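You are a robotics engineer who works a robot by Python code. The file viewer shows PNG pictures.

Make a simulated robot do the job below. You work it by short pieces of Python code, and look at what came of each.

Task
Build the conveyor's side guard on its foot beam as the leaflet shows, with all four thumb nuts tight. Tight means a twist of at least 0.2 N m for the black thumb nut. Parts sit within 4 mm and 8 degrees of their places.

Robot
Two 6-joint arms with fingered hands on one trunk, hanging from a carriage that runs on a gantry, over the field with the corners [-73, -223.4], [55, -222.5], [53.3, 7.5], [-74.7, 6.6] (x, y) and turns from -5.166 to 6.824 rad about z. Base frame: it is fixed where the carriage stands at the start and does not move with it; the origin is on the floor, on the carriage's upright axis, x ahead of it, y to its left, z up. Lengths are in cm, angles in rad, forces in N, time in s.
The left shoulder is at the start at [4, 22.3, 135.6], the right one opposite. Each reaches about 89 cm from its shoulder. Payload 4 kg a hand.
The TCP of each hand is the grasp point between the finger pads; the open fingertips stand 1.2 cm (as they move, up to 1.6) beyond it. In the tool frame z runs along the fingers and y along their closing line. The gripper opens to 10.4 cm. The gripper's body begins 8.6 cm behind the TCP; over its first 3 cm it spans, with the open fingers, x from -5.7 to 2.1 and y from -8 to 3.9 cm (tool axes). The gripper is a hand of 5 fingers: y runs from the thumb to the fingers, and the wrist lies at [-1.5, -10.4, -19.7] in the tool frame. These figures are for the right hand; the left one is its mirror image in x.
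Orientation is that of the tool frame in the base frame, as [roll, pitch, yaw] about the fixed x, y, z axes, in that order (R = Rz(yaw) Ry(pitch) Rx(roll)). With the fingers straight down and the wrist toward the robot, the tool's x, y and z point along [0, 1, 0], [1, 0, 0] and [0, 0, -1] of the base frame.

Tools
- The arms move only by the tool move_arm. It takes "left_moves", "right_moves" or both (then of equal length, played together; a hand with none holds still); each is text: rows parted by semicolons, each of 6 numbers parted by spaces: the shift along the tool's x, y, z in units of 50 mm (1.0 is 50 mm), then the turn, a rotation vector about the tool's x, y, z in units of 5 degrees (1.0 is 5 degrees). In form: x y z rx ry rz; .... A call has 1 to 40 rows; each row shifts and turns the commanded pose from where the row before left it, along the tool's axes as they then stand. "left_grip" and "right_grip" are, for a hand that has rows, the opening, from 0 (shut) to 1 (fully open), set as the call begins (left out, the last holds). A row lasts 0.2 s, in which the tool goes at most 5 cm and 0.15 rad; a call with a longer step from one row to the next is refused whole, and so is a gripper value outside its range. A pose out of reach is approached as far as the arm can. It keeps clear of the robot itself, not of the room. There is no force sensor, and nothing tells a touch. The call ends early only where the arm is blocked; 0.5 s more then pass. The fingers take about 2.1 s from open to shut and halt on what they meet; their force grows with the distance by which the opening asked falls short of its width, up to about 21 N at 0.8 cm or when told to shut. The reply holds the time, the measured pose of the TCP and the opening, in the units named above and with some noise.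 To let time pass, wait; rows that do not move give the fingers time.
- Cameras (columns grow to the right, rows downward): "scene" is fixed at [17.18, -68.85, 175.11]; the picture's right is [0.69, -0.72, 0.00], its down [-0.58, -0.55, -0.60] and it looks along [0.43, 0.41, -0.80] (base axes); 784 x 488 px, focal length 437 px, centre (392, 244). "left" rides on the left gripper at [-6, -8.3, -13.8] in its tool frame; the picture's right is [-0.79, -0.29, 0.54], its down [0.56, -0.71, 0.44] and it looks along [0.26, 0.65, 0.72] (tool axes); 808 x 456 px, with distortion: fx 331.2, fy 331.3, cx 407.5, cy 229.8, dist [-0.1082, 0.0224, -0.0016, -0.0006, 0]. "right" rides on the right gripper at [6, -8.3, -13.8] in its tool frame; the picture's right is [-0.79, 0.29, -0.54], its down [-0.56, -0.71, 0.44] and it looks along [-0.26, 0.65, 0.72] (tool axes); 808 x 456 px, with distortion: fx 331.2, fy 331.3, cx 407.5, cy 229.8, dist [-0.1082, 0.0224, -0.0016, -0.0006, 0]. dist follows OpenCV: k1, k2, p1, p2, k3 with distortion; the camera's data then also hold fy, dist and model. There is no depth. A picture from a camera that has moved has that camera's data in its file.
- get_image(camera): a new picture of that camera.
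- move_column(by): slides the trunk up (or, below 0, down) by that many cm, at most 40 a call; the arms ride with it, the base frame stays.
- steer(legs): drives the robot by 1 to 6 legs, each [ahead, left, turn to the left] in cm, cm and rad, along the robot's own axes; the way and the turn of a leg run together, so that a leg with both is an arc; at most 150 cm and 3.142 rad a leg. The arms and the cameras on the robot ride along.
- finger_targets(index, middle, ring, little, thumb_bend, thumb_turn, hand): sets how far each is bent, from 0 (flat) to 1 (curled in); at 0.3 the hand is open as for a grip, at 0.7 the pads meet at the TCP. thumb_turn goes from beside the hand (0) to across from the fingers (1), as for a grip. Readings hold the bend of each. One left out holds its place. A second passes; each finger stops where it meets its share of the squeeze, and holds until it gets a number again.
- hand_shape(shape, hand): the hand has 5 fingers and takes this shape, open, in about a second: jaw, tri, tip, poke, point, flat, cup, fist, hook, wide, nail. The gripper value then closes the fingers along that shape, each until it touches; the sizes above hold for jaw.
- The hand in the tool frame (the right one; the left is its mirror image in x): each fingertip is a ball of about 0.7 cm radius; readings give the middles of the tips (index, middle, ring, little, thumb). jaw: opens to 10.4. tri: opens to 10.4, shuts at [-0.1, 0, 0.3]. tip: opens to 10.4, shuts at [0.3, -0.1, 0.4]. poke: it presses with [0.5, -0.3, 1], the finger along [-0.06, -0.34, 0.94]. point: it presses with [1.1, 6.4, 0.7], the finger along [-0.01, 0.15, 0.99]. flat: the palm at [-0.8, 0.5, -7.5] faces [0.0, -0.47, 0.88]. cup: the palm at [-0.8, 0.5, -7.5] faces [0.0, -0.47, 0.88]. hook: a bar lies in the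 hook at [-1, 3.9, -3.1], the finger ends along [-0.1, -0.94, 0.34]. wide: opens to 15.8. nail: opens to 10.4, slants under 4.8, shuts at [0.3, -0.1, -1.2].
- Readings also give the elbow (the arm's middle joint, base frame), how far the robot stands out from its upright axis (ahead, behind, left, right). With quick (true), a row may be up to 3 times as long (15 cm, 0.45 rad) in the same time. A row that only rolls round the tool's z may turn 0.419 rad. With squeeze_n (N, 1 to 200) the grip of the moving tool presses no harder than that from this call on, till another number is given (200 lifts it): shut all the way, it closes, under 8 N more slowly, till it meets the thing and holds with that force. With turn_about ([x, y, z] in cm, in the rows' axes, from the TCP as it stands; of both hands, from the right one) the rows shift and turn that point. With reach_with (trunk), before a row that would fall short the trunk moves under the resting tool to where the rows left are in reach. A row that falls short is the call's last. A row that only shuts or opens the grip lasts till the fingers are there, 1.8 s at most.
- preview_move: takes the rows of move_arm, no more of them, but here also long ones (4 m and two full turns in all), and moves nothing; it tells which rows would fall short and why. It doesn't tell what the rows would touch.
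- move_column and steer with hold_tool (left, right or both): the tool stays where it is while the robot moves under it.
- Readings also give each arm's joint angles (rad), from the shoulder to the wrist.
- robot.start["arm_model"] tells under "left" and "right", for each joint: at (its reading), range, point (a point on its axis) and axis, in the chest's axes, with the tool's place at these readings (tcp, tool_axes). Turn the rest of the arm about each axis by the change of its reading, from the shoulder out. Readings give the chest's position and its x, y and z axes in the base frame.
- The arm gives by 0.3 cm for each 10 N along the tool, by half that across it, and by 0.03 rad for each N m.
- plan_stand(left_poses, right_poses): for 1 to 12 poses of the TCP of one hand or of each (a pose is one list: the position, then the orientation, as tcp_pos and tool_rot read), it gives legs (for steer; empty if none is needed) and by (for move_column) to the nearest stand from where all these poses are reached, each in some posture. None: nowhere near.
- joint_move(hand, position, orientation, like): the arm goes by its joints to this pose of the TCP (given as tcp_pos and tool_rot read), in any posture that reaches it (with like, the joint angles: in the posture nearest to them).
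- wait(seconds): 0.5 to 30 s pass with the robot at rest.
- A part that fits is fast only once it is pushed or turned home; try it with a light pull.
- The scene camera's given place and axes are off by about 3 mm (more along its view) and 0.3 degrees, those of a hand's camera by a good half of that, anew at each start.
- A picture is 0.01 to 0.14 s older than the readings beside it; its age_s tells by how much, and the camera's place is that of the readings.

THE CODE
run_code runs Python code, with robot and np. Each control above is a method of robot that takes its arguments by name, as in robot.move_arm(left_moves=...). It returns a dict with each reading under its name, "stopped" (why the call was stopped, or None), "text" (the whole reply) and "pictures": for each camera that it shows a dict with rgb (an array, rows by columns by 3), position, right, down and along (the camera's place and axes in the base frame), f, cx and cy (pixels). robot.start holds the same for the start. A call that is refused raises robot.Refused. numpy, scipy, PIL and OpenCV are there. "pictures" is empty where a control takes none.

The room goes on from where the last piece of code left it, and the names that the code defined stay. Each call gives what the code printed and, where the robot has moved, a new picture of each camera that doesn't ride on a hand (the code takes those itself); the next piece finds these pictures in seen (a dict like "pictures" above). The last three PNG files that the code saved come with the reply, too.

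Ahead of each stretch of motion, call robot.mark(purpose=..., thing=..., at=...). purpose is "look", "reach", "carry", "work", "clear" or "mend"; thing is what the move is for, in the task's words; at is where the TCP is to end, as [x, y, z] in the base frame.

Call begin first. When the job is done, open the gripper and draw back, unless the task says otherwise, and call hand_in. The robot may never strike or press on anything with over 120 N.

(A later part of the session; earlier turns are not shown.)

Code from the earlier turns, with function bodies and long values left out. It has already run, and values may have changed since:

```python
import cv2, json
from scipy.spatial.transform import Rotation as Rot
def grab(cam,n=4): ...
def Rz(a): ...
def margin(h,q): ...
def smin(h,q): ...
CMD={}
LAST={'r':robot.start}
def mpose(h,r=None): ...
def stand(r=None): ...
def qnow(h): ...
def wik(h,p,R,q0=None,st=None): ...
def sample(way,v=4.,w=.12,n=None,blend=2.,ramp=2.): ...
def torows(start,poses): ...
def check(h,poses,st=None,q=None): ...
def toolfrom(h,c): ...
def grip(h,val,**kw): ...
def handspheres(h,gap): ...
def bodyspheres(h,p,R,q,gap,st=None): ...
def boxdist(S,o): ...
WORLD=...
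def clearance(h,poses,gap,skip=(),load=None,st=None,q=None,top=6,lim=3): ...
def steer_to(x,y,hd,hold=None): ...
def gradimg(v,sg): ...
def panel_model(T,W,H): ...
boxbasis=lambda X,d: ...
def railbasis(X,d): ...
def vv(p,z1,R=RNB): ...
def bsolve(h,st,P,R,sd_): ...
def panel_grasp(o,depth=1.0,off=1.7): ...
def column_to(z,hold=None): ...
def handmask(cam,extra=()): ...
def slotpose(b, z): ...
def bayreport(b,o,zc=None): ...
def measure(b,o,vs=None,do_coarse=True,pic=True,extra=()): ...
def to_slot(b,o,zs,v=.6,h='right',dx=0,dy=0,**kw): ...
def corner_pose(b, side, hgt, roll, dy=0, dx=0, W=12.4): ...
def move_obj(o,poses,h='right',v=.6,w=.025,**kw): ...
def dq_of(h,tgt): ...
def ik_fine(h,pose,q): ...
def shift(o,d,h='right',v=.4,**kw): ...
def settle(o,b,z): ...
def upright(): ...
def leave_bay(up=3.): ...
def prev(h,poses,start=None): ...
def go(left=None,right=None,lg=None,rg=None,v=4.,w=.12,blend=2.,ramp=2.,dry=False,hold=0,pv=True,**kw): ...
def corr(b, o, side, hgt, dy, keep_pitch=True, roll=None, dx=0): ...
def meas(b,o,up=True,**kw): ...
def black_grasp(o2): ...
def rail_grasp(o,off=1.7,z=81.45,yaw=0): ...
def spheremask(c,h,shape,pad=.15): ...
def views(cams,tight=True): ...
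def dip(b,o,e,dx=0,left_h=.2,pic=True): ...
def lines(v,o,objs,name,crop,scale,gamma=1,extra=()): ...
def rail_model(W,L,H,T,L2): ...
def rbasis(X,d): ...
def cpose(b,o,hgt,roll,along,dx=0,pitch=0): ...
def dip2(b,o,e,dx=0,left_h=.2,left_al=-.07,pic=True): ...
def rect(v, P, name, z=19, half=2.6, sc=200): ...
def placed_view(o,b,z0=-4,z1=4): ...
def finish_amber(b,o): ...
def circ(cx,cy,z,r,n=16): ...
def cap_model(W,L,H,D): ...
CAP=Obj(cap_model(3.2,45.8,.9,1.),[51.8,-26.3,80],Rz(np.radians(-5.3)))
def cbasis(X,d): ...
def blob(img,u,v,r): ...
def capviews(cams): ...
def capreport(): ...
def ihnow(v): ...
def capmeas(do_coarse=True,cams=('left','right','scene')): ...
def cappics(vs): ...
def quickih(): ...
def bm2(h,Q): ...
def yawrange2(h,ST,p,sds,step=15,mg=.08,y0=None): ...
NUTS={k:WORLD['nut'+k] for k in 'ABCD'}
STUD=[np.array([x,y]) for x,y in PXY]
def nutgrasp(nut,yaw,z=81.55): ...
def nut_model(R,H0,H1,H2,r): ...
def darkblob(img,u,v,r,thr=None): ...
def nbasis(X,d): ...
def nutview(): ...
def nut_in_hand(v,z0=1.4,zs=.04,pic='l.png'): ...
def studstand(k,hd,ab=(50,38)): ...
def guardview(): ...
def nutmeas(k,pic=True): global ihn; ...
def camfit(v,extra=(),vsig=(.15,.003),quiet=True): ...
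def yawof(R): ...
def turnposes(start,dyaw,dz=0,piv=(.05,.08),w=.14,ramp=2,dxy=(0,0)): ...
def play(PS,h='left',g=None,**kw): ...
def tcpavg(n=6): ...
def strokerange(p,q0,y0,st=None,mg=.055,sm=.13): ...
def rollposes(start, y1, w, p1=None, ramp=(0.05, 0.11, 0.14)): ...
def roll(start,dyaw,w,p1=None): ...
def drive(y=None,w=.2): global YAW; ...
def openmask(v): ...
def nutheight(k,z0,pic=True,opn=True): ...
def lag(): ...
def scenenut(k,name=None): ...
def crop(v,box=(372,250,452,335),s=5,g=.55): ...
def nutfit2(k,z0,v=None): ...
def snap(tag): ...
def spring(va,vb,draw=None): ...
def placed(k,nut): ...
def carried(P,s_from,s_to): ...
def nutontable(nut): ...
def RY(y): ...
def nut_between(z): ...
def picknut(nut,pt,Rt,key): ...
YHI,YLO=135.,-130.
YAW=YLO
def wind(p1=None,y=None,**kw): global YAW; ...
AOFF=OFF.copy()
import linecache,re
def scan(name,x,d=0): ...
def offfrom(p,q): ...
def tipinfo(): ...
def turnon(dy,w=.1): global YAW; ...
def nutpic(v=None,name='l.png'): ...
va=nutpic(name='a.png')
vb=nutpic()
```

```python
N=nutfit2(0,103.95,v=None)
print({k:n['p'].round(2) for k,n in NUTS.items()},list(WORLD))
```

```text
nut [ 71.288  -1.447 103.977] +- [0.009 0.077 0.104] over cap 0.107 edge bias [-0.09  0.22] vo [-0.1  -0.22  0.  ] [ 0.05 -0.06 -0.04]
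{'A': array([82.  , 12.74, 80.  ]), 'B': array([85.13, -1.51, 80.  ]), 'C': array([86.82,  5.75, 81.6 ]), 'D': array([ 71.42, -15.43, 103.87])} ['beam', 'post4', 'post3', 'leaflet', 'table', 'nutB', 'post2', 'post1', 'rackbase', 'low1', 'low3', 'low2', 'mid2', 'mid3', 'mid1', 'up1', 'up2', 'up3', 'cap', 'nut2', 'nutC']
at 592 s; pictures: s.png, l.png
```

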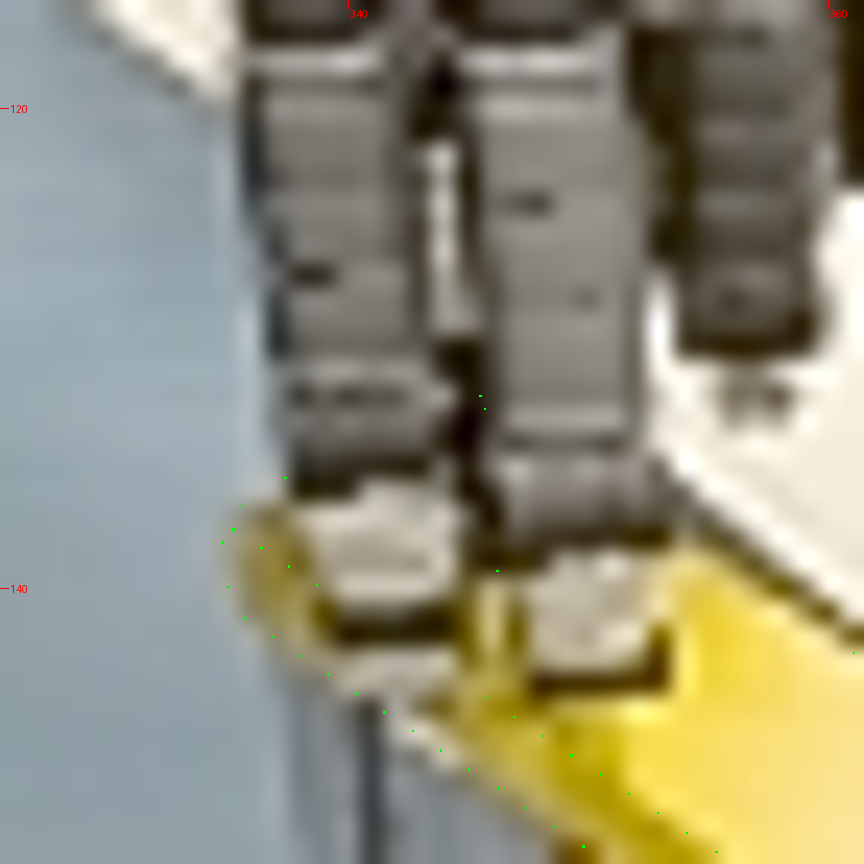

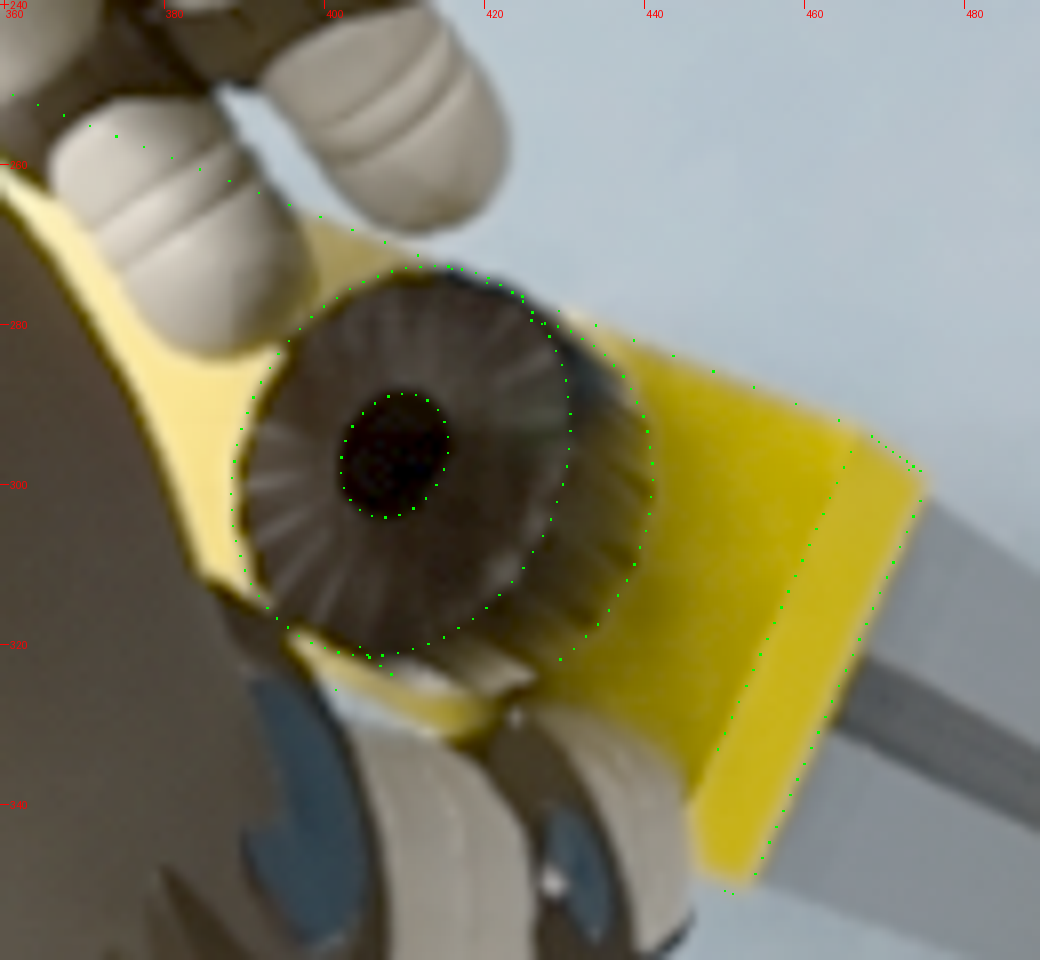

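```python
placed(0,NUTS['A'])
idx=[i for i in range(225,258) if linecache.getlines('code%d'%i)]
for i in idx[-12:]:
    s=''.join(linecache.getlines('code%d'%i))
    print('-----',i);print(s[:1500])
```

```text
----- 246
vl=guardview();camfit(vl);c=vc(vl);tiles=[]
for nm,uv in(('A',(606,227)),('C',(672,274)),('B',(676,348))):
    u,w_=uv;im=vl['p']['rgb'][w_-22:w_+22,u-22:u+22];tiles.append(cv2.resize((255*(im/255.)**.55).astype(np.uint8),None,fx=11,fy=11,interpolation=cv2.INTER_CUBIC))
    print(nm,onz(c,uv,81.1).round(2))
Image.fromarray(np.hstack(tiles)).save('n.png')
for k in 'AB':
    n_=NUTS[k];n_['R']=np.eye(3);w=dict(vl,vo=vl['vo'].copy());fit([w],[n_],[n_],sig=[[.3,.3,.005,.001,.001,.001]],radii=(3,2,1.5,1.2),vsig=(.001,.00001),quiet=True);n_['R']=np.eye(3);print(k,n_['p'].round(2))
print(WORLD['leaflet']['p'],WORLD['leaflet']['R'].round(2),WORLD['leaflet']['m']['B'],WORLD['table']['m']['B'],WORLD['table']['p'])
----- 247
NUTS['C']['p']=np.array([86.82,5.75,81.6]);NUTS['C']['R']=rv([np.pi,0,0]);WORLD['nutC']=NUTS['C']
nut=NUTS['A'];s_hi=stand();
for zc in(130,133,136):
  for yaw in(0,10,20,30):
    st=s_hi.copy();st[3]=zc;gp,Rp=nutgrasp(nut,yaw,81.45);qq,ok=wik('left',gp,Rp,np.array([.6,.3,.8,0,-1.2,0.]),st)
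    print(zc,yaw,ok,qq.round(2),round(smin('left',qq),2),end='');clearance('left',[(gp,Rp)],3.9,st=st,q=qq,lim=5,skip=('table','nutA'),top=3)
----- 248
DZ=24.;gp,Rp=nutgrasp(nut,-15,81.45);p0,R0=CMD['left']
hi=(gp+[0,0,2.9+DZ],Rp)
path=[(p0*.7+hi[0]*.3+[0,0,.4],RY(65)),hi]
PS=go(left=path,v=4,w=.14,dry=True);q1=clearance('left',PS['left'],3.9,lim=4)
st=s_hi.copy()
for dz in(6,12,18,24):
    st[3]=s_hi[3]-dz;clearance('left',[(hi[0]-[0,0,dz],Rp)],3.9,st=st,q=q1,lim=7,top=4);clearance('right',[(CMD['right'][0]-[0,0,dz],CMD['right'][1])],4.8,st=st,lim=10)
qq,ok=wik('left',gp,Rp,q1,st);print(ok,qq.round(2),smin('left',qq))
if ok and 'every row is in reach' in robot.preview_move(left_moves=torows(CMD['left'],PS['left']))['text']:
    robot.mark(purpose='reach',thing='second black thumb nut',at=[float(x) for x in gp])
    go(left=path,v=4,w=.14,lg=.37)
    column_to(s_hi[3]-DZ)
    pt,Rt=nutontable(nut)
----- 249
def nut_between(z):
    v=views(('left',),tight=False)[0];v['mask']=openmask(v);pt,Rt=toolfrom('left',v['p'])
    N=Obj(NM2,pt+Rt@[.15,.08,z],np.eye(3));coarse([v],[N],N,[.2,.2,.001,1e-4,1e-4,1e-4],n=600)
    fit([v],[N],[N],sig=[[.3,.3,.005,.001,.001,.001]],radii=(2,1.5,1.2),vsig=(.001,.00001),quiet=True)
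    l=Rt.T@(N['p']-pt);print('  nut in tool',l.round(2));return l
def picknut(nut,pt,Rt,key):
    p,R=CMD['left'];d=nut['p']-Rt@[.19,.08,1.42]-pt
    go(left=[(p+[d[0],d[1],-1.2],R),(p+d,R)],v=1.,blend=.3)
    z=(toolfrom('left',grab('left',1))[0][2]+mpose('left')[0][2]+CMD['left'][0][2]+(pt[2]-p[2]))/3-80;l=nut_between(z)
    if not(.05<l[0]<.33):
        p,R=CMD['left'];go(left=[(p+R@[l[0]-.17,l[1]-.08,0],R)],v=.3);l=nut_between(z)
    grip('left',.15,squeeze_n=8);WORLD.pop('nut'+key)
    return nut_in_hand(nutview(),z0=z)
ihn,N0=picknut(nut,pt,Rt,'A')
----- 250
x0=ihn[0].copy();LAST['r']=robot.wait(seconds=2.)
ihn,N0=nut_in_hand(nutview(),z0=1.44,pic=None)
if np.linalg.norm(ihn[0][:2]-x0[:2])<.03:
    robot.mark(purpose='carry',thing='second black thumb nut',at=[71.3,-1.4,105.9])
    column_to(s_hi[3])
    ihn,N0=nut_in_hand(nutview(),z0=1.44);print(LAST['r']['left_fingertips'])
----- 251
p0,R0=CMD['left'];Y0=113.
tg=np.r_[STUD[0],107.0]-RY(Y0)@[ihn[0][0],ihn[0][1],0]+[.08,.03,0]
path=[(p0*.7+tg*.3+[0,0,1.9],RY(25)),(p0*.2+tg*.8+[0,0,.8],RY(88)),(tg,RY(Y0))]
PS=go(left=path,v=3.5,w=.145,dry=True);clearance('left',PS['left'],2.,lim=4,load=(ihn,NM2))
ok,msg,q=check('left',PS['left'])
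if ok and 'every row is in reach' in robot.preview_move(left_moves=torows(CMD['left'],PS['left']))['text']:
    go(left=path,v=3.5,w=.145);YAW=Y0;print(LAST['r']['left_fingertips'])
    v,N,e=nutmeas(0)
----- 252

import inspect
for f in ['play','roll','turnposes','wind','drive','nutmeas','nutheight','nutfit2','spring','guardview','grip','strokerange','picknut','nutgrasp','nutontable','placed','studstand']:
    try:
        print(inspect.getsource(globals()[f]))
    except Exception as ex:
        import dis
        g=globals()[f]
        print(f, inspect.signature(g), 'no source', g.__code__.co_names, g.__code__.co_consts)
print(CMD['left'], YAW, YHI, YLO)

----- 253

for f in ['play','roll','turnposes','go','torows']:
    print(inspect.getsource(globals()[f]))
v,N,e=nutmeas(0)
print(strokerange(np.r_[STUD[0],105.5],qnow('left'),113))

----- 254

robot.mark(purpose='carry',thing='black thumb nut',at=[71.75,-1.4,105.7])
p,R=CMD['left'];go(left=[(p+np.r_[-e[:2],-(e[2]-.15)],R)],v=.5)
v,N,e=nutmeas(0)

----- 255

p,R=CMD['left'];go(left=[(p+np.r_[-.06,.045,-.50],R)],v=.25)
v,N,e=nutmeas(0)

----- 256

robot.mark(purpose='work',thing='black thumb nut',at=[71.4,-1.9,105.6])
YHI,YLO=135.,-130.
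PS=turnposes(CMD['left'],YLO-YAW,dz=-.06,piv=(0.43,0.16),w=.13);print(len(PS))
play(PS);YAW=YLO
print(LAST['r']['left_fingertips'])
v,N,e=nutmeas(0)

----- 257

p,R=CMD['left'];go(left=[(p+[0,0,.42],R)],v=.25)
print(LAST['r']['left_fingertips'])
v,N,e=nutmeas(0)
at 592 s; pictures: none, as the robot has not moved
```

```python
print(WORLD['table']['m']['B'],WORLD['table']['p'],WORLD['table']['R'].round(3), CAP['m']['B'])
def minclear(h,p,R,q,gap,st,skip=()):
    S,nm=bodyspheres(h,p,R,q,gap,st);best=(99,)
    for n,o in WORLD.items():
        if n in skip: continue
        d=boxdist(S,o);i=d.argmin()
        if d[i]<best[0]: best=(round(float(d[i]),1),n,nm[i])
    return best
nut=NUTS['B'];res_=[]
for hd in(-.36,-.6,-.84):
  for x in(11.2,18,24,30):
    for y in(-19.6,-12):
      for zc in(130,136):
        st=np.array([x,y,hd,zc])
        for yaw in(-120,-105,-90,-75,-60,-45):
            gp,Rp=nutgrasp(nut,yaw,81.45);qq,ok=wik('left',gp,Rp,np.array([.5,.4,1.,.8,-1.4,-1.2]),st)
            if not ok or margin('left',qq)<.08 or smin('left',qq)<.13 or qq[1]<-.15: continue
            c=minclear('left',gp,Rp,qq,3.9,st,skip=('table','nutB','nutC'))
            res_.append((c[0],hd,x,y,zc,yaw,c[1:],round(smin('left',qq),2),qq.round(2)))
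res_.sort(key=lambda r:-r[0])
for r in res_[:25]: print(r)
print([r for r in res_ if r[2]<12][:6])
```

```text
[([44, -88, 70], [117, 42, 80])] [0. 0. 0.] [[1. 0. 0.]
 [0. 1. 0.]
 [0. 0. 1.]] [([-1.53, -23.01, 0], [1.53, 23.01, 1.17])]
(1.5, -0.36, 30, -19.6, 130, -120, ('leaflet', 'tip'), np.float64(0.32), array([ 0.35,  0.46,  1.38,  1.1 , -1.86, -1.66]))
(1.5, -0.36, 30, -12, 130, -120, ('leaflet', 'tip'), np.float64(0.35), array([ 0.4 ,  0.29,  1.39,  0.94, -1.88, -1.6 ]))
(1.5, -0.6, 24, -19.6, 130, -120, ('leaflet', 'tip'), np.float64(0.25), array([ 0.21,  0.79,  1.28,  1.41, -1.65, -1.67]))
(1.5, -0.6, 24, -19.6, 136, -120, ('leaflet', 'tip'), np.float64(0.2), array([ 0.3 ,  0.68,  1.03,  1.27, -1.62, -1.85]))
(1.5, -0.6, 24, -12, 130, -120, ('leaflet', 'tip'), np.float64(0.29), array([ 0.3 ,  0.63,  1.33,  1.25, -1.69, -1.56]))
(1.5, -0.6, 24, -12, 136, -120, ('leaflet', 'tip'), np.float64(0.24), array([ 0.36,  0.54,  1.09,  1.14, -1.62, -1.74]))
(1.5, -0.6, 30, -19.6, 130, -120, ('leaflet', 'tip'), np.float64(0.26), array([-0.08,  0.92,  1.59,  1.57, -1.46, -1.54]))
(1.5, -0.6, 30, -19.6, 136, -120, ('leaflet', 'tip'), np.float64(0.28), array([ 0.  ,  0.76,  1.39,  1.41, -1.5 , -1.68]))
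(1.5, -0.6, 30, -12, 130, -120, ('leaflet', 'tip'), np.float64(0.32), array([ 0.06,  0.7 ,  1.63,  1.35, -1.58, -1.42]))
(1.5, -0.6, 30, -12, 136, -120, ('leaflet', 'tip'), np.float64(0.33), array([ 0.1 ,  0.59,  1.43,  1.23, -1.56, -1.58]))
(1.5, -0.84, 18, -19.6, 130, -120, ('leaflet', 'tip'), np.float64(0.16), array([ 0.01,  1.06,  1.04,  1.76, -1.48, -1.84]))
(1.5, -0.84, 18, -12, 130, -120, ('leaflet', 'tip'), np.float64(0.2), array([ 0.12,  0.95,  1.15,  1.61, -1.48, -1.67]))
(1.5, -0.84, 18, -12, 136, -120, ('leaflet', 'tip'), np.float64(0.14), array([ 0.28,  0.81,  0.86,  1.43, -1.5 , -1.86]))
(1.5, -0.84, 24, -19.6, 130, -120, ('leaflet', 'tip'), np.float64(0.15), array([-0.45,  1.29,  1.38,  2.11, -1.12, -1.81]))
(1.5, -0.84, 24, -19.6, 136, -120, ('leaflet', 'tip'), np.float64(0.2), array([-0.22,  1.03,  1.19,  1.81, -1.28, -1.85]))
(1.5, -0.84, 24, -12, 130, -120, ('leaflet', 'tip'), np.float64(0.21), array([-0.24,  1.11,  1.49,  1.81, -1.21, -1.55]))
(1.5, -0.84, 24, -12, 136, -120, ('leaflet', 'tip'), np.float64(0.24), array([-0.09,  0.91,  1.29,  1.62, -1.31, -1.66]))
(1.5, -0.84, 30, -19.6, 136, -120, ('leaflet', 'tip'), np.float64(0.2), array([-0.55,  1.16,  1.47,  2.  , -1.  , -1.8 ]))
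(1.5, -0.84, 30, -12, 130, -120, ('leaflet', 'tip'), np.float64(0.14), array([-0.57,  1.32,  1.73,  1.99, -0.87, -1.53]))
(1.5, -0.84, 30, -12, 136, -120, ('leaflet', 'tip'), np.float64(0.26), array([-0.37,  1.  ,  1.57,  1.7 , -1.09, -1.55]))
(1.0, -0.36, 30, -12, 136, -120, ('cap', 'elbow'), np.float64(0.29), array([ 0.43,  0.25,  1.16,  0.86, -1.75, -1.76]))
(0.7, -0.36, 24, -19.6, 130, -105, ('leaflet', 'tip'), np.float64(0.26), array([ 0.49,  0.45,  1.15,  1.05, -1.71, -1.57]))
(0.7, -0.36, 24, -12, 130, -105, ('leaflet', 'tip'), np.float64(0.29), array([ 0.53,  0.3 ,  1.18,  0.92, -1.7 , -1.49]))
(0.7, -0.36, 24, -12, 136, -105, ('leaflet', 'tip'), np.float64(0.2), array([ 0.58,  0.27,  0.9 ,  0.87, -1.56, -1.67]))
(0.7, -0.36, 30, -19.6, 130, -105, ('leaflet', 'tip'), np.float64(0.35), array([ 0.25,  0.52,  1.5 ,  1.16, -1.68, -1.41]))
[(0.1, -0.84, 11.2, -12, 130, -90, ('leaflet', 'tip'), np.float64(0.17), array([ 0.21,  0.94,  1.  ,  1.56, -1.23, -1.35])), (-0.3, -0.6, 11.2, -19.6, 130, -75, ('leaflet', 'tip'), np.float64(0.16), array([ 0.51,  0.72,  0.86,  1.23, -1.28, -1.27])), (-0.3, -0.6, 11.2, -19.6, 130, -60, ('leaflet', 'tip'), np.float64(0.23), array([ 0.33,  0.75,  1.1 ,  1.19, -1.1 , -0.89])), (-0.3, -0.6, 11.2, -19.6, 136, -60, ('leaflet', 'tip'), np.float64(0.14), array([ 0.46,  0.66,  0.78,  1.18, -1.03, -1.13])), (-0.3, -0.6, 11.2, -12, 130, -75, ('leaflet', 'tip'), np.float64(0.2), array([ 0.53,  0.6 ,  0.95,  1.09, -1.27, -1.13])), (-0.3, -0.6, 11.2, -12, 130, -60, ('leaflet', 'tip'), np.float64(0.27), array([ 0.39,  0.61,  1.15,  0.99, -1.12, -0.77]))]
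at 592 s; pictures: none, as the robot has not moved
```

```python
print(WORLD['leaflet']['p'],WORLD['leaflet']['R'].round(2),WORLD['leaflet']['m']['B'])
P_,nm_=handspheres('left',3.9)
for a,b in zip(P_.round(1),nm_): print(a,b,end='; ')
```

```text
[89.473 -7.411 80.38 ] [[ 0.1   0.49  0.87]
 [ 1.   -0.05 -0.08]
 [-0.    0.87 -0.49]] [([0, 0, -0.3], [42.3, np.float64(29.943221888623736), 0.1])]
[-0.8  2.6  0.4  0.7] tip; [-0.8  2.8 -0.6  0.8] tip; [-0.9  2.9 -1.6  0.8] tip; [-0.9  3.  -2.6  0.9] tip; [-1.   3.2 -3.6  0.9] tip; [-1.   3.2 -3.6  0.9] finger; [-1.1  3.  -5.   1. ] finger; [-1.1  2.9 -6.5  1. ] finger; [-1.2  2.7 -8.   1.1] finger; [1.  2.6 0.4 0.7] tip; [ 1.   2.9 -0.6  0.8] tip; [ 1.   3.1 -1.6  0.8] tip; [ 1.   3.3 -2.5  0.9] tip; [ 1.   3.5 -3.5  0.9] tip; [ 1.   3.5 -3.5  0.9] finger; [ 1.   3.3 -5.   1. ] finger; [ 1.   3.  -6.5  1. ] finger; [ 1.   2.7 -8.   1.1] finger; [2.8 2.6 0.  0.7] tip; [ 2.8  2.8 -0.9  0.8] tip; [ 2.8  3.  -1.9  0.8] tip; [ 2.9  3.2 -2.8  0.9] tip; [ 2.9  3.4 -3.8  0.9] tip; [ 2.9  3.4 -3.8  0.9] finger; [ 2.9  3.2 -5.2  1. ] finger; [ 3.   2.9 -6.6  1. ] finger; [ 3.   2.7 -8.   1.1] finger; [ 4.9  2.6 -1.3  0.7] tip; [ 4.9  2.8 -2.1  0.8] tip; [ 4.9  2.9 -2.9  0.8] tip; [ 4.9  3.  -3.6  0.9] tip; [ 4.8  3.1 -4.4  0.9] tip; [ 4.8  3.1 -4.4  0.9] finger; [ 4.8  3.  -5.6  1. ] finger; [ 4.8  2.8 -6.8  1. ] finger; [ 4.8  2.7 -8.   1.1] finger; [-0.  -2.6  0.3  0.7] tip; [-0.  -3.  -0.7  0.8] tip; [-0.1 -3.3 -1.8  0.9] tip; [-0.1 -3.7 -2.8  0.9] tip; [-0.2 -4.  -3.9  1. ] tip; [-0.2 -4.4 -4.9  1.1] tip; [-0.2 -4.4 -4.9  1.3] thumb; [-0.2 -4.2 -6.6  1.5] thumb; [-0.2 -4.1 -8.3  1.7] thumb; [ -0.2  -4.  -10.    1.9] thumb; [ 4.1  2.2 -8.8  1.6] palm; [ 3.8  0.4 -9.9  1.8] palm; [  3.6  -1.4 -10.9   1.9] palm; [  3.3  -3.2 -12.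    2.1] palm; [  3.1  -5.  -13.    2.2] palm; [ 2.5  2.2 -8.8  1.6] palm; [ 2.4  0.4 -9.9  1.8] palm; [  2.3  -1.4 -10.9   1.9] palm; [  2.2  -3.2 -12.    2.1] palm; [  2.1  -5.  -13.    2.2] palm; [ 1.   2.2 -8.8  1.6] palm; [ 1.   0.4 -9.9  1.8] palm; [  1.1  -1.4 -10.9   1.9] palm; [  1.1  -3.2 -12.    2.1] palm; [  1.2  -5.  -13.    2.2] palm; [-0.6  2.2 -8.8  1.6] palm; [-0.4  0.4 -9.9  1.8] palm; [ -0.2  -1.4 -10.9   1.9] palm; [  0.   -3.2 -12.    2.1] palm; [  0.2  -5.  -13.    2.2] palm; [  1.5  -7.4 -15.7   3.9] wrist; [  1.5  -9.2 -18.1   4. ] wrist; [  1.5 -11.  -20.5   4.2] wrist; [  1.5 -12.8 -22.9   4.3] wrist; [ -6.3  -9.  -14.6   1.9] cam; [ -4.6  -9.  -15.6   1.8] cam; [ -3.   -9.  -16.5   1.7] cam;
at 592 s; pictures: none, as the robot has not moved
```

```python
_handspheres_jaw=handspheres
NF={'left':2,'right':2}
def handspheres(h,gap):
    P,nm=_handspheres_jaw(h,gap);P=P.copy();s=-1 if h=='left' else 1
    for f,xt in((1,-1.),(2,-2.65),(3,-4.27)):
        if f<NF[h]: continue
        pts=[np.array([s*xt,-.9,-5.9]),np.array([s*xt,1.2,-3.2]),np.array([s*xt*1.05,3.2,-4.2]),np.array([s*xt*1.1,2.7,-8])]
        X=[pts[0],(pts[0]+pts[1])/2,pts[1],(pts[1]+pts[2])/2,pts[2],pts[2],pts[2]*.67+pts[3]*.33,pts[2]*.33+pts[3]*.67,pts[3]]
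        P[9*f:9*f+9,:3]=X;P[9*f:9*f+9,3]=1.
    return P,nm
res_=[]
for hd in(-.36,-.6,-.84):
  for x in(11.2,16,20,24):
    for y in(-19.6,-12):
      for zc in(130,136):
        st=np.array([x,y,hd,zc])
        for yaw in(-120,-105,-90,-75,-60,-45):
            gp,Rp=nutgrasp(nut,yaw,81.45);qq,ok=wik('left',gp,Rp,np.array([.5,.4,1.,.8,-1.4,-1.2]),st)
            if not ok or margin('left',qq)<.08 or smin('left',qq)<.15 or qq[1]<-.15: continue
            c=minclear('left',gp,Rp,qq,3.9,st,skip=('table','nutB','nutC'))
            res_.append((c[0],hd,x,y,zc,yaw,c[1:],round(float(smin('left',qq)),2),qq.round(2)))
res_.sort(key=lambda r:-r[0])
for r in res_[:22]: print(r)
print()
for r in [r for r in res_ if r[2]<12][:6]: print(r)
print(studstand(2,-48),studstand(3,-61))
```

```text
(2.2, -0.6, 20, -12, 130, -120, ('leaflet', 'tip'), 0.22, array([ 0.49,  0.58,  1.05,  1.15, -1.73, -1.7 ]))
(2.2, -0.6, 24, -19.6, 130, -120, ('leaflet', 'tip'), 0.25, array([ 0.21,  0.79,  1.28,  1.41, -1.65, -1.67]))
(2.2, -0.6, 24, -12, 130, -120, ('leaflet', 'tip'), 0.29, array([ 0.3 ,  0.63,  1.33,  1.25, -1.69, -1.56]))
(2.2, -0.6, 24, -12, 136, -120, ('leaflet', 'tip'), 0.24, array([ 0.36,  0.54,  1.09,  1.14, -1.62, -1.74]))
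(2.2, -0.84, 16, -12, 130, -120, ('leaflet', 'tip'), 0.17, array([ 0.26,  0.91,  1.  ,  1.51, -1.56, -1.74]))
(2.2, -0.84, 20, -19.6, 130, -120, ('leaflet', 'tip'), 0.17, array([-0.15,  1.13,  1.17,  1.88, -1.37, -1.8 ]))
(2.2, -0.84, 20, -12, 130, -120, ('leaflet', 'tip'), 0.21, array([-0.01,  1.  ,  1.28,  1.68, -1.4 , -1.62]))
(2.2, -0.84, 20, -12, 136, -120, ('leaflet', 'tip'), 0.19, array([ 0.13,  0.84,  1.04,  1.51, -1.44, -1.77]))
(2.2, -0.84, 24, -19.6, 130, -120, ('leaflet', 'tip'), 0.15, array([-0.45,  1.29,  1.38,  2.11, -1.12, -1.81]))
(2.2, -0.84, 24, -19.6, 136, -120, ('leaflet', 'tip'), 0.2, array([-0.22,  1.03,  1.19,  1.81, -1.28, -1.85]))
(2.2, -0.84, 24, -12, 130, -120, ('leaflet', 'tip'), 0.21, array([-0.24,  1.11,  1.49,  1.81, -1.21, -1.55]))
(2.2, -0.84, 24, -12, 136, -120, ('leaflet', 'tip'), 0.24, array([-0.09,  0.91,  1.29,  1.62, -1.31, -1.66]))
(1.7, -0.36, 24, -12, 130, -105, ('leaflet', 'tip'), 0.29, array([ 0.53,  0.3 ,  1.18,  0.92, -1.7 , -1.49]))
(1.7, -0.6, 16, -12, 130, -105, ('leaflet', 'tip'), 0.18, array([ 0.58,  0.59,  0.9 ,  1.13, -1.58, -1.58]))
(1.7, -0.6, 20, -19.6, 130, -105, ('leaflet', 'tip'), 0.23, array([ 0.29,  0.79,  1.16,  1.39, -1.53, -1.54]))
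(1.7, -0.6, 20, -19.6, 136, -105, ('leaflet', 'tip'), 0.16, array([ 0.4 ,  0.68,  0.86,  1.27, -1.49, -1.74]))
(1.7, -0.6, 20, -12, 130, -105, ('leaflet', 'tip'), 0.27, array([ 0.35,  0.64,  1.23,  1.24, -1.55, -1.42]))
(1.7, -0.6, 20, -12, 136, -105, ('leaflet', 'tip'), 0.2, array([ 0.43,  0.56,  0.96,  1.15, -1.47, -1.61]))
(1.7, -0.6, 24, -19.6, 130, -105, ('leaflet', 'tip'), 0.26, array([ 0.07,  0.87,  1.4 ,  1.51, -1.41, -1.43]))
(1.7, -0.6, 24, -19.6, 136, -120, ('cap', 'elbow'), 0.2, array([ 0.3 ,  0.68,  1.03,  1.27, -1.62, -1.85]))
(1.7, -0.6, 24, -19.6, 136, -105, ('leaflet', 'tip'), 0.24, array([ 0.16,  0.73,  1.18,  1.38, -1.42, -1.59]))
(1.7, -0.6, 24, -12, 130, -105, ('leaflet', 'tip'), 0.31, array([ 0.18,  0.69,  1.46,  1.31, -1.48, -1.31]))

(1.4, -0.84, 11.2, -12, 130, -90, ('leaflet', 'tip'), 0.17, array([ 0.21,  0.94,  1.  ,  1.56, -1.23, -1.35]))
(1.1, -0.6, 11.2, -12, 130, -75, ('leaflet', 'tip'), 0.2, array([ 0.53,  0.6 ,  0.95,  1.09, -1.27, -1.13]))
(1.1, -0.84, 11.2, -19.6, 130, -75, ('leaflet', 'tip'), 0.17, array([-0.09,  1.12,  1.06,  1.85, -0.96, -1.23]))
(1.1, -0.84, 11.2, -12, 130, -75, ('leaflet', 'tip'), 0.21, array([ 0.01,  1.  ,  1.2 ,  1.57, -0.97, -1.  ]))
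(1.1, -0.84, 11.2, -12, 136, -75, ('leaflet', 'tip'), 0.17, array([ 0.18,  0.85,  0.93,  1.49, -1.01, -1.21]))
(0.9, -0.6, 11.2, -19.6, 130, -75, ('cap', 'forearm'), 0.16, array([ 0.51,  0.72,  0.86,  1.23, -1.28, -1.27]))
[  9.834 -17.67   -0.838 156.   ] [ 14.159 -18.082  -1.065 156.   ]
at 592 s; pictures: none, as the robot has not moved
```

```python
for x,y,hd in[(16,-12,-.84),(18,-14,-.84),(20,-16,-.84),(20,-12,-.84),(18,-12,-.95),(20,-12,-1.0),(16,-15,-.84)]:
    st=np.array([x,y,hd,156.]);out=[]
    for k in(2,3):
        p=np.r_[STUD[k],105.4];y0=np.degrees(hd)+20;q,ok=wik('left',p,RY(y0),np.array([.04,.36,1.67,.39,-1.05,-.05]),st)
        r=strokerange(p,q,y0,st) if ok else None
        out.append((round(r[0][0]),round(r[1][0]),round(r[0][0]-r[1][0])) if r else None)
    o2=[]
    for yaw in(-120,-105,-90):
        st[3]=131;gp,Rp=nutgrasp(nut,yaw,81.45);qq,ok=wik('left',gp,Rp,np.array([.2,.9,1.,1.5,-1.4,-1.5]),st)
        o2.append((yaw,ok,round(float(smin('left',qq)),2),minclear('left',gp,Rp,qq,3.9,st,skip=('table','nutB','nutC','leaflet'))))
    print(x,y,hd,out,o2)
```

```text
16 -12 -0.84 [(10, -166, 176), (-28, -28, 0)] [(-120, True, 0.16, (3.7, 'cap', 'elbow')), (-105, True, 0.2, (5.6, 'cap', 'forearm')), (-90, True, 0.22, (5.7, 'cap', 'forearm'))]
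18 -14 -0.84 [(2, -158, 160), (-28, -28, 0)] [(-120, True, 0.19, (5.3, 'cap', 'forearm')), (-105, True, 0.2, (6.6, 'cap', 'forearm')), (-90, True, 0.2, (6.3, 'cap', 'forearm'))]
20 -16 -0.84 [(-4, -156, 152), (-28, -28, 0)] [(-120, True, 0.19, (6.2, 'beam', 'tip')), (-105, True, 0.19, (6.8, 'beam', 'tip')), (-90, True, 0.17, (7.0, 'cap', 'forearm'))]
20 -12 -0.84 [(-22, -158, 136), (-28, -28, 0)] [(-120, True, 0.21, (6.2, 'beam', 'tip')), (-105, True, 0.22, (6.8, 'beam', 'tip')), (-90, True, 0.21, (6.6, 'cap', 'forearm'))]
18 -12 -0.95 [(72, -164, 236), (-26, -154, 128)] [(-120, True, 0.18, (6.2, 'beam', 'tip')), (-105, True, 0.17, (6.8, 'beam', 'tip')), (-90, True, 0.13, (7.5, 'beam', 'tip'))]
20 -12 -1.0 [(65, -167, 232), (-25, -171, 146)] [(-120, True, 0.15, (6.2, 'beam', 'tip')), (-105, True, 0.12, (6.8, 'beam', 'tip')), (-90, False, 0.06, (7.5, 'beam', 'tip'))]
16 -15 -0.84 [(82, -160, 242), (-28, -28, 0)] [(-120, True, 0.15, (2.9, 'cap', 'elbow')), (-105, True, 0.18, (5.3, 'cap', 'forearm')), (-90, True, 0.2, (5.7, 'cap', 'forearm'))]
at 592 s; pictures: none, as the robot has not moved
```

```python
for x,y,hd in[(15,-16,-.84),(14,-16,-.84),(13,-16,-.84),(14,-17,-.84),(12,-17,-.84),(14,-15,-.88),(13,-18,-.8)]:
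    st=np.array([x,y,hd,156.]);out=[]
    for k in(2,):
        p=np.r_[STUD[k],105.4];y0=np.degrees(hd)+20;q,ok=wik('left',p,RY(y0),np.array([.04,.36,1.67,.39,-1.05,-.05]),st)
        r=strokerange(p,q,y0,st) if ok else None
        out.append((round(r[0][0]),round(r[1][0]),round(r[0][0]-r[1][0])) if r else None)
    o2=[]
    for yaw in(-105,-95,-85):
        st[3]=130;gp,Rp=nutgrasp(nut,yaw,81.45);qq,ok=wik('left',gp,Rp,np.array([.2,.9,1.,1.5,-1.4,-1.5]),st)
        o2.append((yaw,ok,round(float(smin('left',qq)),2),minclear('left',gp,Rp,qq,3.9,st,skip=('table','nutB','nutC','leaflet'))))
    print(x,y,hd,out,o2)
```

```text
15 -16 -0.84 [(84, -160, 244)] [(-105, True, 0.17, (4.8, 'cap', 'forearm')), (-95, True, 0.18, (5.4, 'cap', 'forearm')), (-85, True, 0.19, (5.2, 'cap', 'forearm'))]
14 -16 -0.84 [(86, -162, 248)] [(-105, True, 0.15, (4.2, 'cap', 'forearm')), (-95, True, 0.18, (5.0, 'cap', 'forearm')), (-85, True, 0.19, (4.9, 'cap', 'forearm'))]
13 -16 -0.84 [(90, -164, 254)] [(-105, True, 0.13, (3.3, 'cap', 'elbow')), (-95, True, 0.16, (4.3, 'cap', 'forearm')), (-85, True, 0.18, (4.5, 'cap', 'forearm'))]
14 -17 -0.84 [(84, -160, 244)] [(-105, True, 0.15, (4.0, 'cap', 'forearm')), (-95, True, 0.17, (4.8, 'cap', 'forearm')), (-85, True, 0.18, (4.9, 'cap', 'forearm'))]
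12 -17 -0.84 [(92, -166, 258)] [(-105, True, 0.08, (1.5, 'cap', 'elbow')), (-95, True, 0.14, (3.5, 'cap', 'forearm')), (-85, True, 0.17, (4.0, 'cap', 'forearm'))]
14 -15 -0.88 [(82, -162, 244)] [(-105, True, 0.16, (4.9, 'cap', 'forearm')), (-95, True, 0.17, (5.5, 'cap', 'forearm')), (-85, True, 0.18, (5.4, 'cap', 'forearm'))]
13 -18 -0.8 [(90, -162, 252)] [(-105, True, 0.11, (1.7, 'cap', 'elbow')), (-95, True, 0.15, (3.4, 'cap', 'forearm')), (-85, True, 0.18, (3.8, 'cap', 'forearm'))]
at 592 s; pictures: none, as the robot has not moved
```

```python
nut=NUTS['B'];sB=np.array([13,-16,-.84,156.15]);DZ=26.
gp,Rp=nutgrasp(nut,-90,81.45);hi=(gp+[0,0,2.9+DZ],Rp);p0,R0=CMD['left']
q0=qnow('left')
for tgt in[hi,(np.array([80,-1.5,hi[0][2]]),Rp),(np.array([76,-1.5,hi[0][2]]),RY(-100))]:
    PS=sample([CMD['left'],(p0+[0,0,3.2],R0),tgt],3,.14,None,1.5,2.)
    ok,msg,q=check('left',PS);print(ok,msg)
    if ok:
        for t in(.33,.66,1):
            st=stand()*(1-t)+sB*t;q,ok=wik('left',*tgt,q,st);print('   ',ok,q.round(2),round(smin('left',q),2),minclear('left',*tgt,q,3.9,st))
q,ok=wik('left',*hi,q,sB);print(ok,q.round(2),smin('left',q))
st=sB.copy()
for dz in(6,12,18,22,26):
    st[3]=sB[3]-dz;clearance('left',[(hi[0]-[0,0,dz],Rp)],3.9,st=st,q=q,lim=7,top=4)
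    Pr=carried(CMD['right'],stand(),st);clearance('right',[Pr],4.8,st=st,lim=12)
qq,ok=wik('left',gp,Rp,q,st);print(ok,qq.round(2),smin('left',qq));clearance('left',[(gp,Rp)],3.9,st=st,q=qq,lim=7,top=6,skip=('table','nutB'))
```

```text
False fail at [ 79.6  -1.4 109.5] [ 1.17  0.38  0.03  0.76 -1.49 -2.04]
True n 8 margin 0.09 smin 0.16 dq 0.11 q [ 0.76  0.43  0.8   0.95 -1.56 -1.5 ]
    True [ 0.45  0.67  1.14  1.22 -1.5  -1.31] 0.24 (7.7, 'nut1', 'tip')
    True [ 0.09  0.96  1.34  1.55 -1.25 -1.19] 0.23 (7.7, 'nut1', 'tip')
    True [-0.47  1.37  1.42  2.17 -0.78 -1.34] 0.12 (7.7, 'nut1', 'tip')
True n 7 margin 0.09 smin 0.17 dq 0.11 q [ 0.62  0.45  1.03  1.02 -1.7  -1.53]
    True [ 0.34  0.7   1.29  1.29 -1.57 -1.36] 0.27 (4.7, 'nut1', 'tip')
    True [-0.03  1.01  1.46  1.64 -1.26 -1.29] 0.23 (4.7, 'nut1', 'tip')
    True [-0.65  1.51  1.5   2.43 -0.73 -1.61] 0.08 (4.7, 'nut1', 'tip')
True [-0.06  1.14  1.17  1.83 -1.12 -1.32] 0.17196279792882954
  clearance: []
  clearance: []
  clearance: []
  clearance: []
  clearance: [('leaflet', 'tip', 6.8, 0), ('leaflet', 'finger', 6.9, 0)]
  clearance: []
  clearance: [('leaflet', 'tip', 4.8, 0), ('leaflet', 'finger', 4.9, 0), ('nutB', 'tip', 5.8, 0)]
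  clearance: []
  clearance: [('nutB', 'tip', 2.0, 0), ('leaflet', 'tip', 2.8, 0), ('leaflet', 'finger', 3.0, 0), ('table', 'tip', 3.2, 0)]
  clearance: []
True [ 0.03  1.05  1.07  1.74 -1.16 -1.38] 0.17414462107591075
  clearance: [('leaflet', 'tip', 1.4, 0), ('leaflet', 'finger', 1.5, 0), ('nutC', 'tip', 2.7, 0), ('leaflet', 'palm', 3.6, 0), ('nutC', 'thumb', 4.4, 0), ('cap', 'forearm', 4.5, 0)]
at 592 s; pictures: none, as the robot has not moved
```

```python
tgt=(np.array([81.3,-1.5,hi[0][2]]),Rp);path=[(p0+[0,0,3.2],R0),tgt]
PS=go(left=path,v=3,w=.14,blend=1.5,dry=True);clearance('left',PS['left'],3.9,lim=2,skip=('nut1',))
print(check('left',PS['left']))
ok,msg,q=check('left',PS['left'])
if ok and 'every row is in reach' in robot.preview_move(left_moves=torows(CMD['left'],PS['left']))['text']:
    robot.mark(purpose='reach',thing='third black thumb nut',at=[float(x) for x in gp])
    go(left=path,v=3,w=.14,blend=1.5,lg=.37)
    steer_to(*sB[:3],hold='left')
    print(mpose('left'),LAST['r']['stopped'])
```

```text
left n 8 margin 0.09 smin 0.09 dq 0.11 q [ 0.88  0.42  0.59  0.91 -1.52 -1.59]
  preview: every row is in reach
left fingertips at the last pose, as now bent (base frame): [[80.4, -3.9, 110.1], [82.2, -3.9, 110.1], [83.8, -0.7, 116.1], [85.4, -0.4, 116.7], [81.2, 1.1, 110.2]]
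  clearance: [('cap', 'tip', 0.8, 0), ('post1', 'tip', 1.7, 0)]
(True, 'n 8 margin 0.09 smin 0.09 dq 0.11 q [ 0.88  0.42  0.59  0.91 -1.52 -1.59]', array([ 0.881,  0.416,  0.59 ,  0.908, -1.517, -1.59 ]))
t 594.2 stopped None stand [ 11.21 -19.57  -0.36 156.15]
  left [ 81.21  -1.28 110.56] [3.136, -0.002, 0.0] gap 3.77 err [-0.09  0.22  0.21] rot [-0.3 -0.1 -0. ] q [ 0.86  0.42  0.62  0.92 -1.53 -1.58]
t 598.5 stopped None stand [ 13.16  -16.23   -0.829 156.05 ]
  left [ 80.99  -0.5  110.46] [3.141, -0.007, 0.009] gap 3.77 err [-0.31  1.    0.11] rot [-0.  -0.4  0.5] q [-0.39  1.32  1.38  2.1  -0.85 -1.34]
  right [  8.09 -65.63 116.28] [3.139, -0.002, 0.389] gap 4.8 err [-0.16  0.29  0.22] rot [-0.1 -0.2 -0.1] q [-0.52  0.57  2.4   0.04 -1.3   0.78]
(array([ 80.99,  -0.5 , 110.46]), array([[ 1.   ,  0.009,  0.007],
       [ 0.009, -1.   , -0.001],
       [ 0.007,  0.001, -1.   ]])) None
at 599 s; pictures: scene
```

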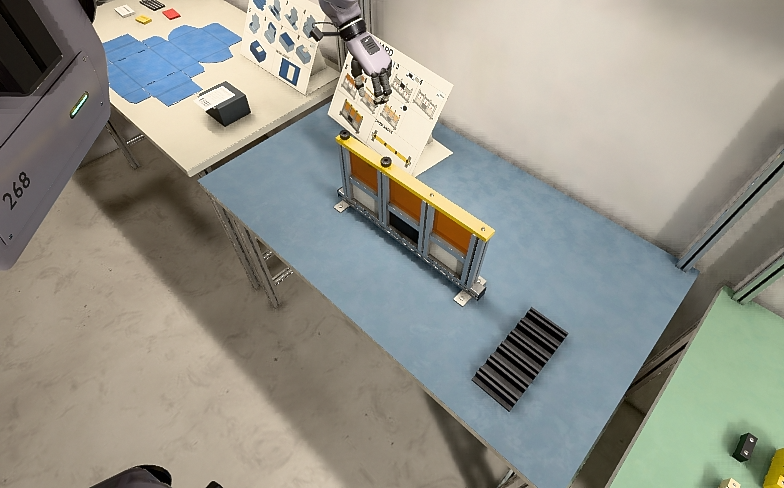

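```python
r=robot.preview_move(left_moves='0 0 0 0 0 0');print(r['text'])
```

```text
every row is in reach
left fingertips at the last pose, as now bent (base frame): [[80.3, -3.1, 110.1], [82.1, -3.1, 110.1], [83.6, 0.2, 116.1], [85.2, 0.5, 116.7], [81.0, 2.2, 110.2]]
at 599 s; pictures: scene
```

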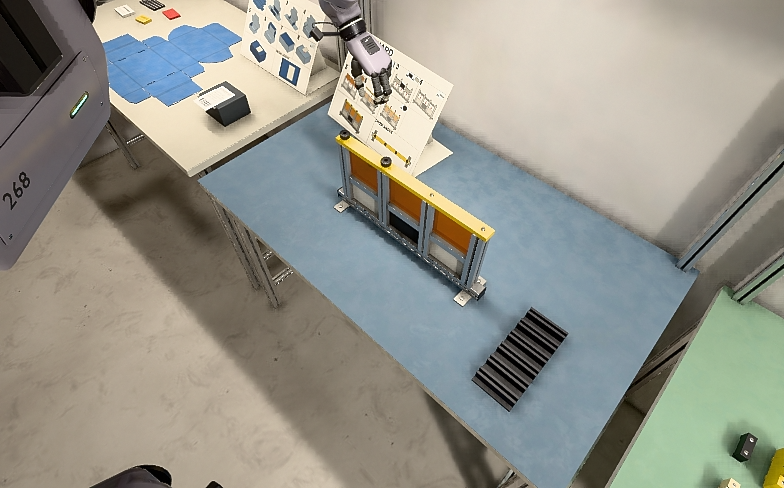

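```python
def avgpose(h,n=6):
    T=[toolfrom(h,grab(h,1)) for _ in range(n)];return np.mean([t[0] for t in T],0),Rot.from_matrix([t[1] for t in T]).mean().as_matrix()
pa,Ra=avgpose('left');print(pa.round(2),np.degrees(Rot.from_matrix(Ra@Rp.T).as_rotvec()).round(2))
CMD['left']=(np.array([81.15,-.62,110.33]),Rz(Rot.from_matrix(Ra@Rp.T).as_rotvec()[2])@Rp)
s_hi=stand();DZ=26.
go(left=[hi],v=2.5,w=.1)
column_to(s_hi[3]-DZ)
pt,Rt=nutontable(nut)
```

```text
[ 81.01  -0.57 110.41] [ 0.02 -0.34  0.5 ]
t 600.3 stopped None stand [ 13.16  -16.24   -0.829 156.05 ]
  left [ 84.84  -1.34 110.51] [3.138, -0.004, -0.001] gap 3.77 err [-0.16  0.09  0.16] rot [-0.2 -0.2 -0.1] q [-0.05  1.13  1.18  1.82 -1.12 -1.32]
t 604.1 stopped None stand [ 13.13  -16.07   -0.829 130.18 ]
  left [84.8  -1.35 84.66] [3.14, -0.004, -0.001] gap 3.77 err [-0.2   0.08  0.18] rot [-0.1 -0.2 -0.1] q [-0.06  1.14  1.19  1.82 -1.12 -1.32]
  right [  7.96 -65.58  90.26] [3.139, -0.002, 0.389] gap 4.8 err [-0.29  0.34  0.07] rot [-0.1 -0.2 -0.1] q [-0.52  0.57  2.4   0.05 -1.3   0.79]
  coarse [-0.11 -0.04  0.  ] [ 0. -0. -0.]
  nut [85.04 -1.55 80.  ] in tool [0.17 0.18 4.51] tcp [84.85 -1.37 84.51] cmd [85.   -1.43 84.48]
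at 604 s; pictures: scene, l.png
```

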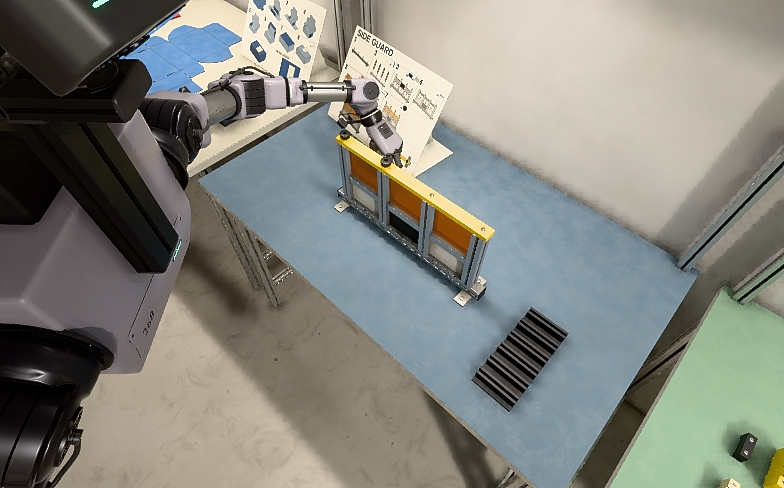

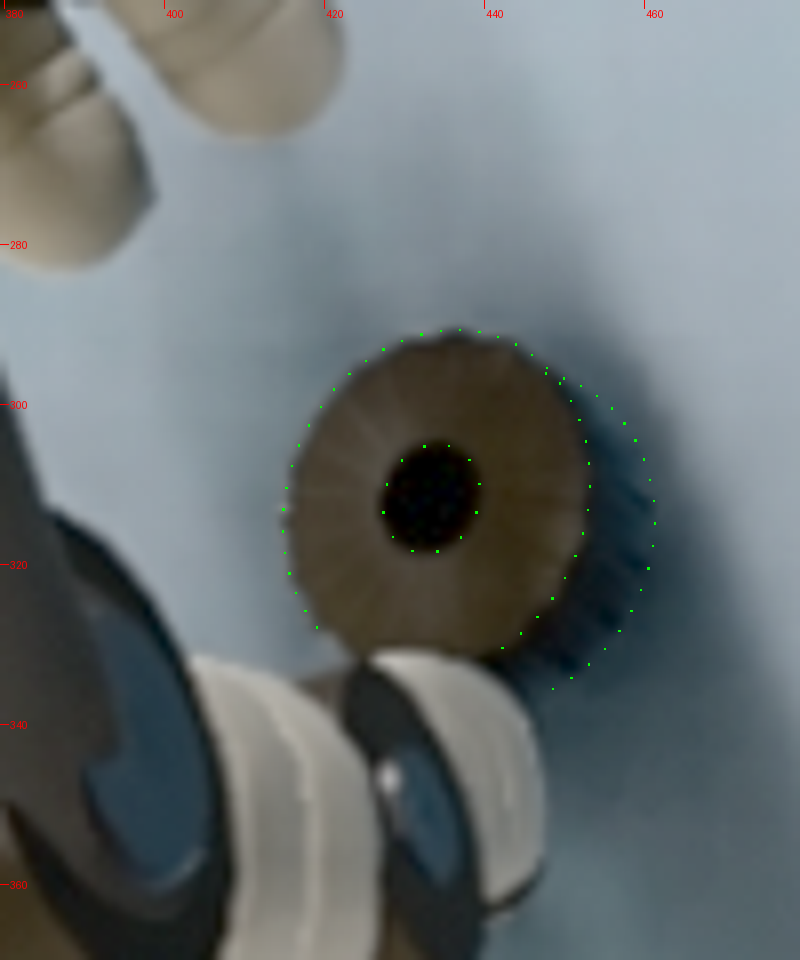

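```python
def picknut(nut,pt,Rt,key,tx=.10):
    p,R=CMD['left'];d=nut['p']-Rt@[tx,.08,1.42]-pt
    go(left=[(p+[d[0],d[1],-1.2],R),(p+d,R)],v=1.,blend=.3)
    z=(toolfrom('left',grab('left',1))[0][2]+mpose('left')[0][2]+CMD['left'][0][2]+(pt[2]-p[2]))/3-80;l=nut_between(z)
    if not(tx-.14<l[0]<tx+.16):
        p,R=CMD['left'];go(left=[(p+R@[l[0]-tx,l[1]-.08,0],R)],v=.3);l=nut_between(z)
    grip('left',.15,squeeze_n=8);WORLD.pop('nut'+key)
    return nut_in_hand(nutview(),z0=z)
ihn,N0=picknut(nut,pt,Rt,'B')
```

```text
t 605.6 stopped None stand [ 13.14  -16.08   -0.829 130.18 ]
  left [84.93 -1.37 81.4 ] [3.138, -0.004, -0.001] gap 3.77 err [-0.16  0.16  0.01] rot [-0.2 -0.2 -0.1] q [ 0.04  1.03  1.07  1.72 -1.17 -1.39]
  coarse [-0.08 -0.09  0.  ] [ 0.  0. -0.]
  nut in tool [0.06 0.15 1.41]
t 606.9 stopped None stand [ 13.13  -16.08   -0.829 130.18 ]
  left [84.94 -1.34 81.41] [3.138, -0.004, -0.001] gap 1.97 err [-0.15  0.19  0.02] rot [-0.2 -0.2 -0.1] q [ 0.04  1.03  1.07  1.72 -1.16 -1.38]
  tips [[-0.74, 1.71, 0.39], [1.04, 1.67, 0.26], [2.56, -0.74, -6.01], [4.24, -1.06, -6.55], [0.0, -1.74, 0.41]] bend [0.62, 0.63, 0.98, 0.99, 0.62, 1.0]
  hole px [405.53 295.65] nut bottom in hand [0.115 0.178 1.409] axis [-0.91  0.77]
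at 607 s; pictures: scene, l.png
```

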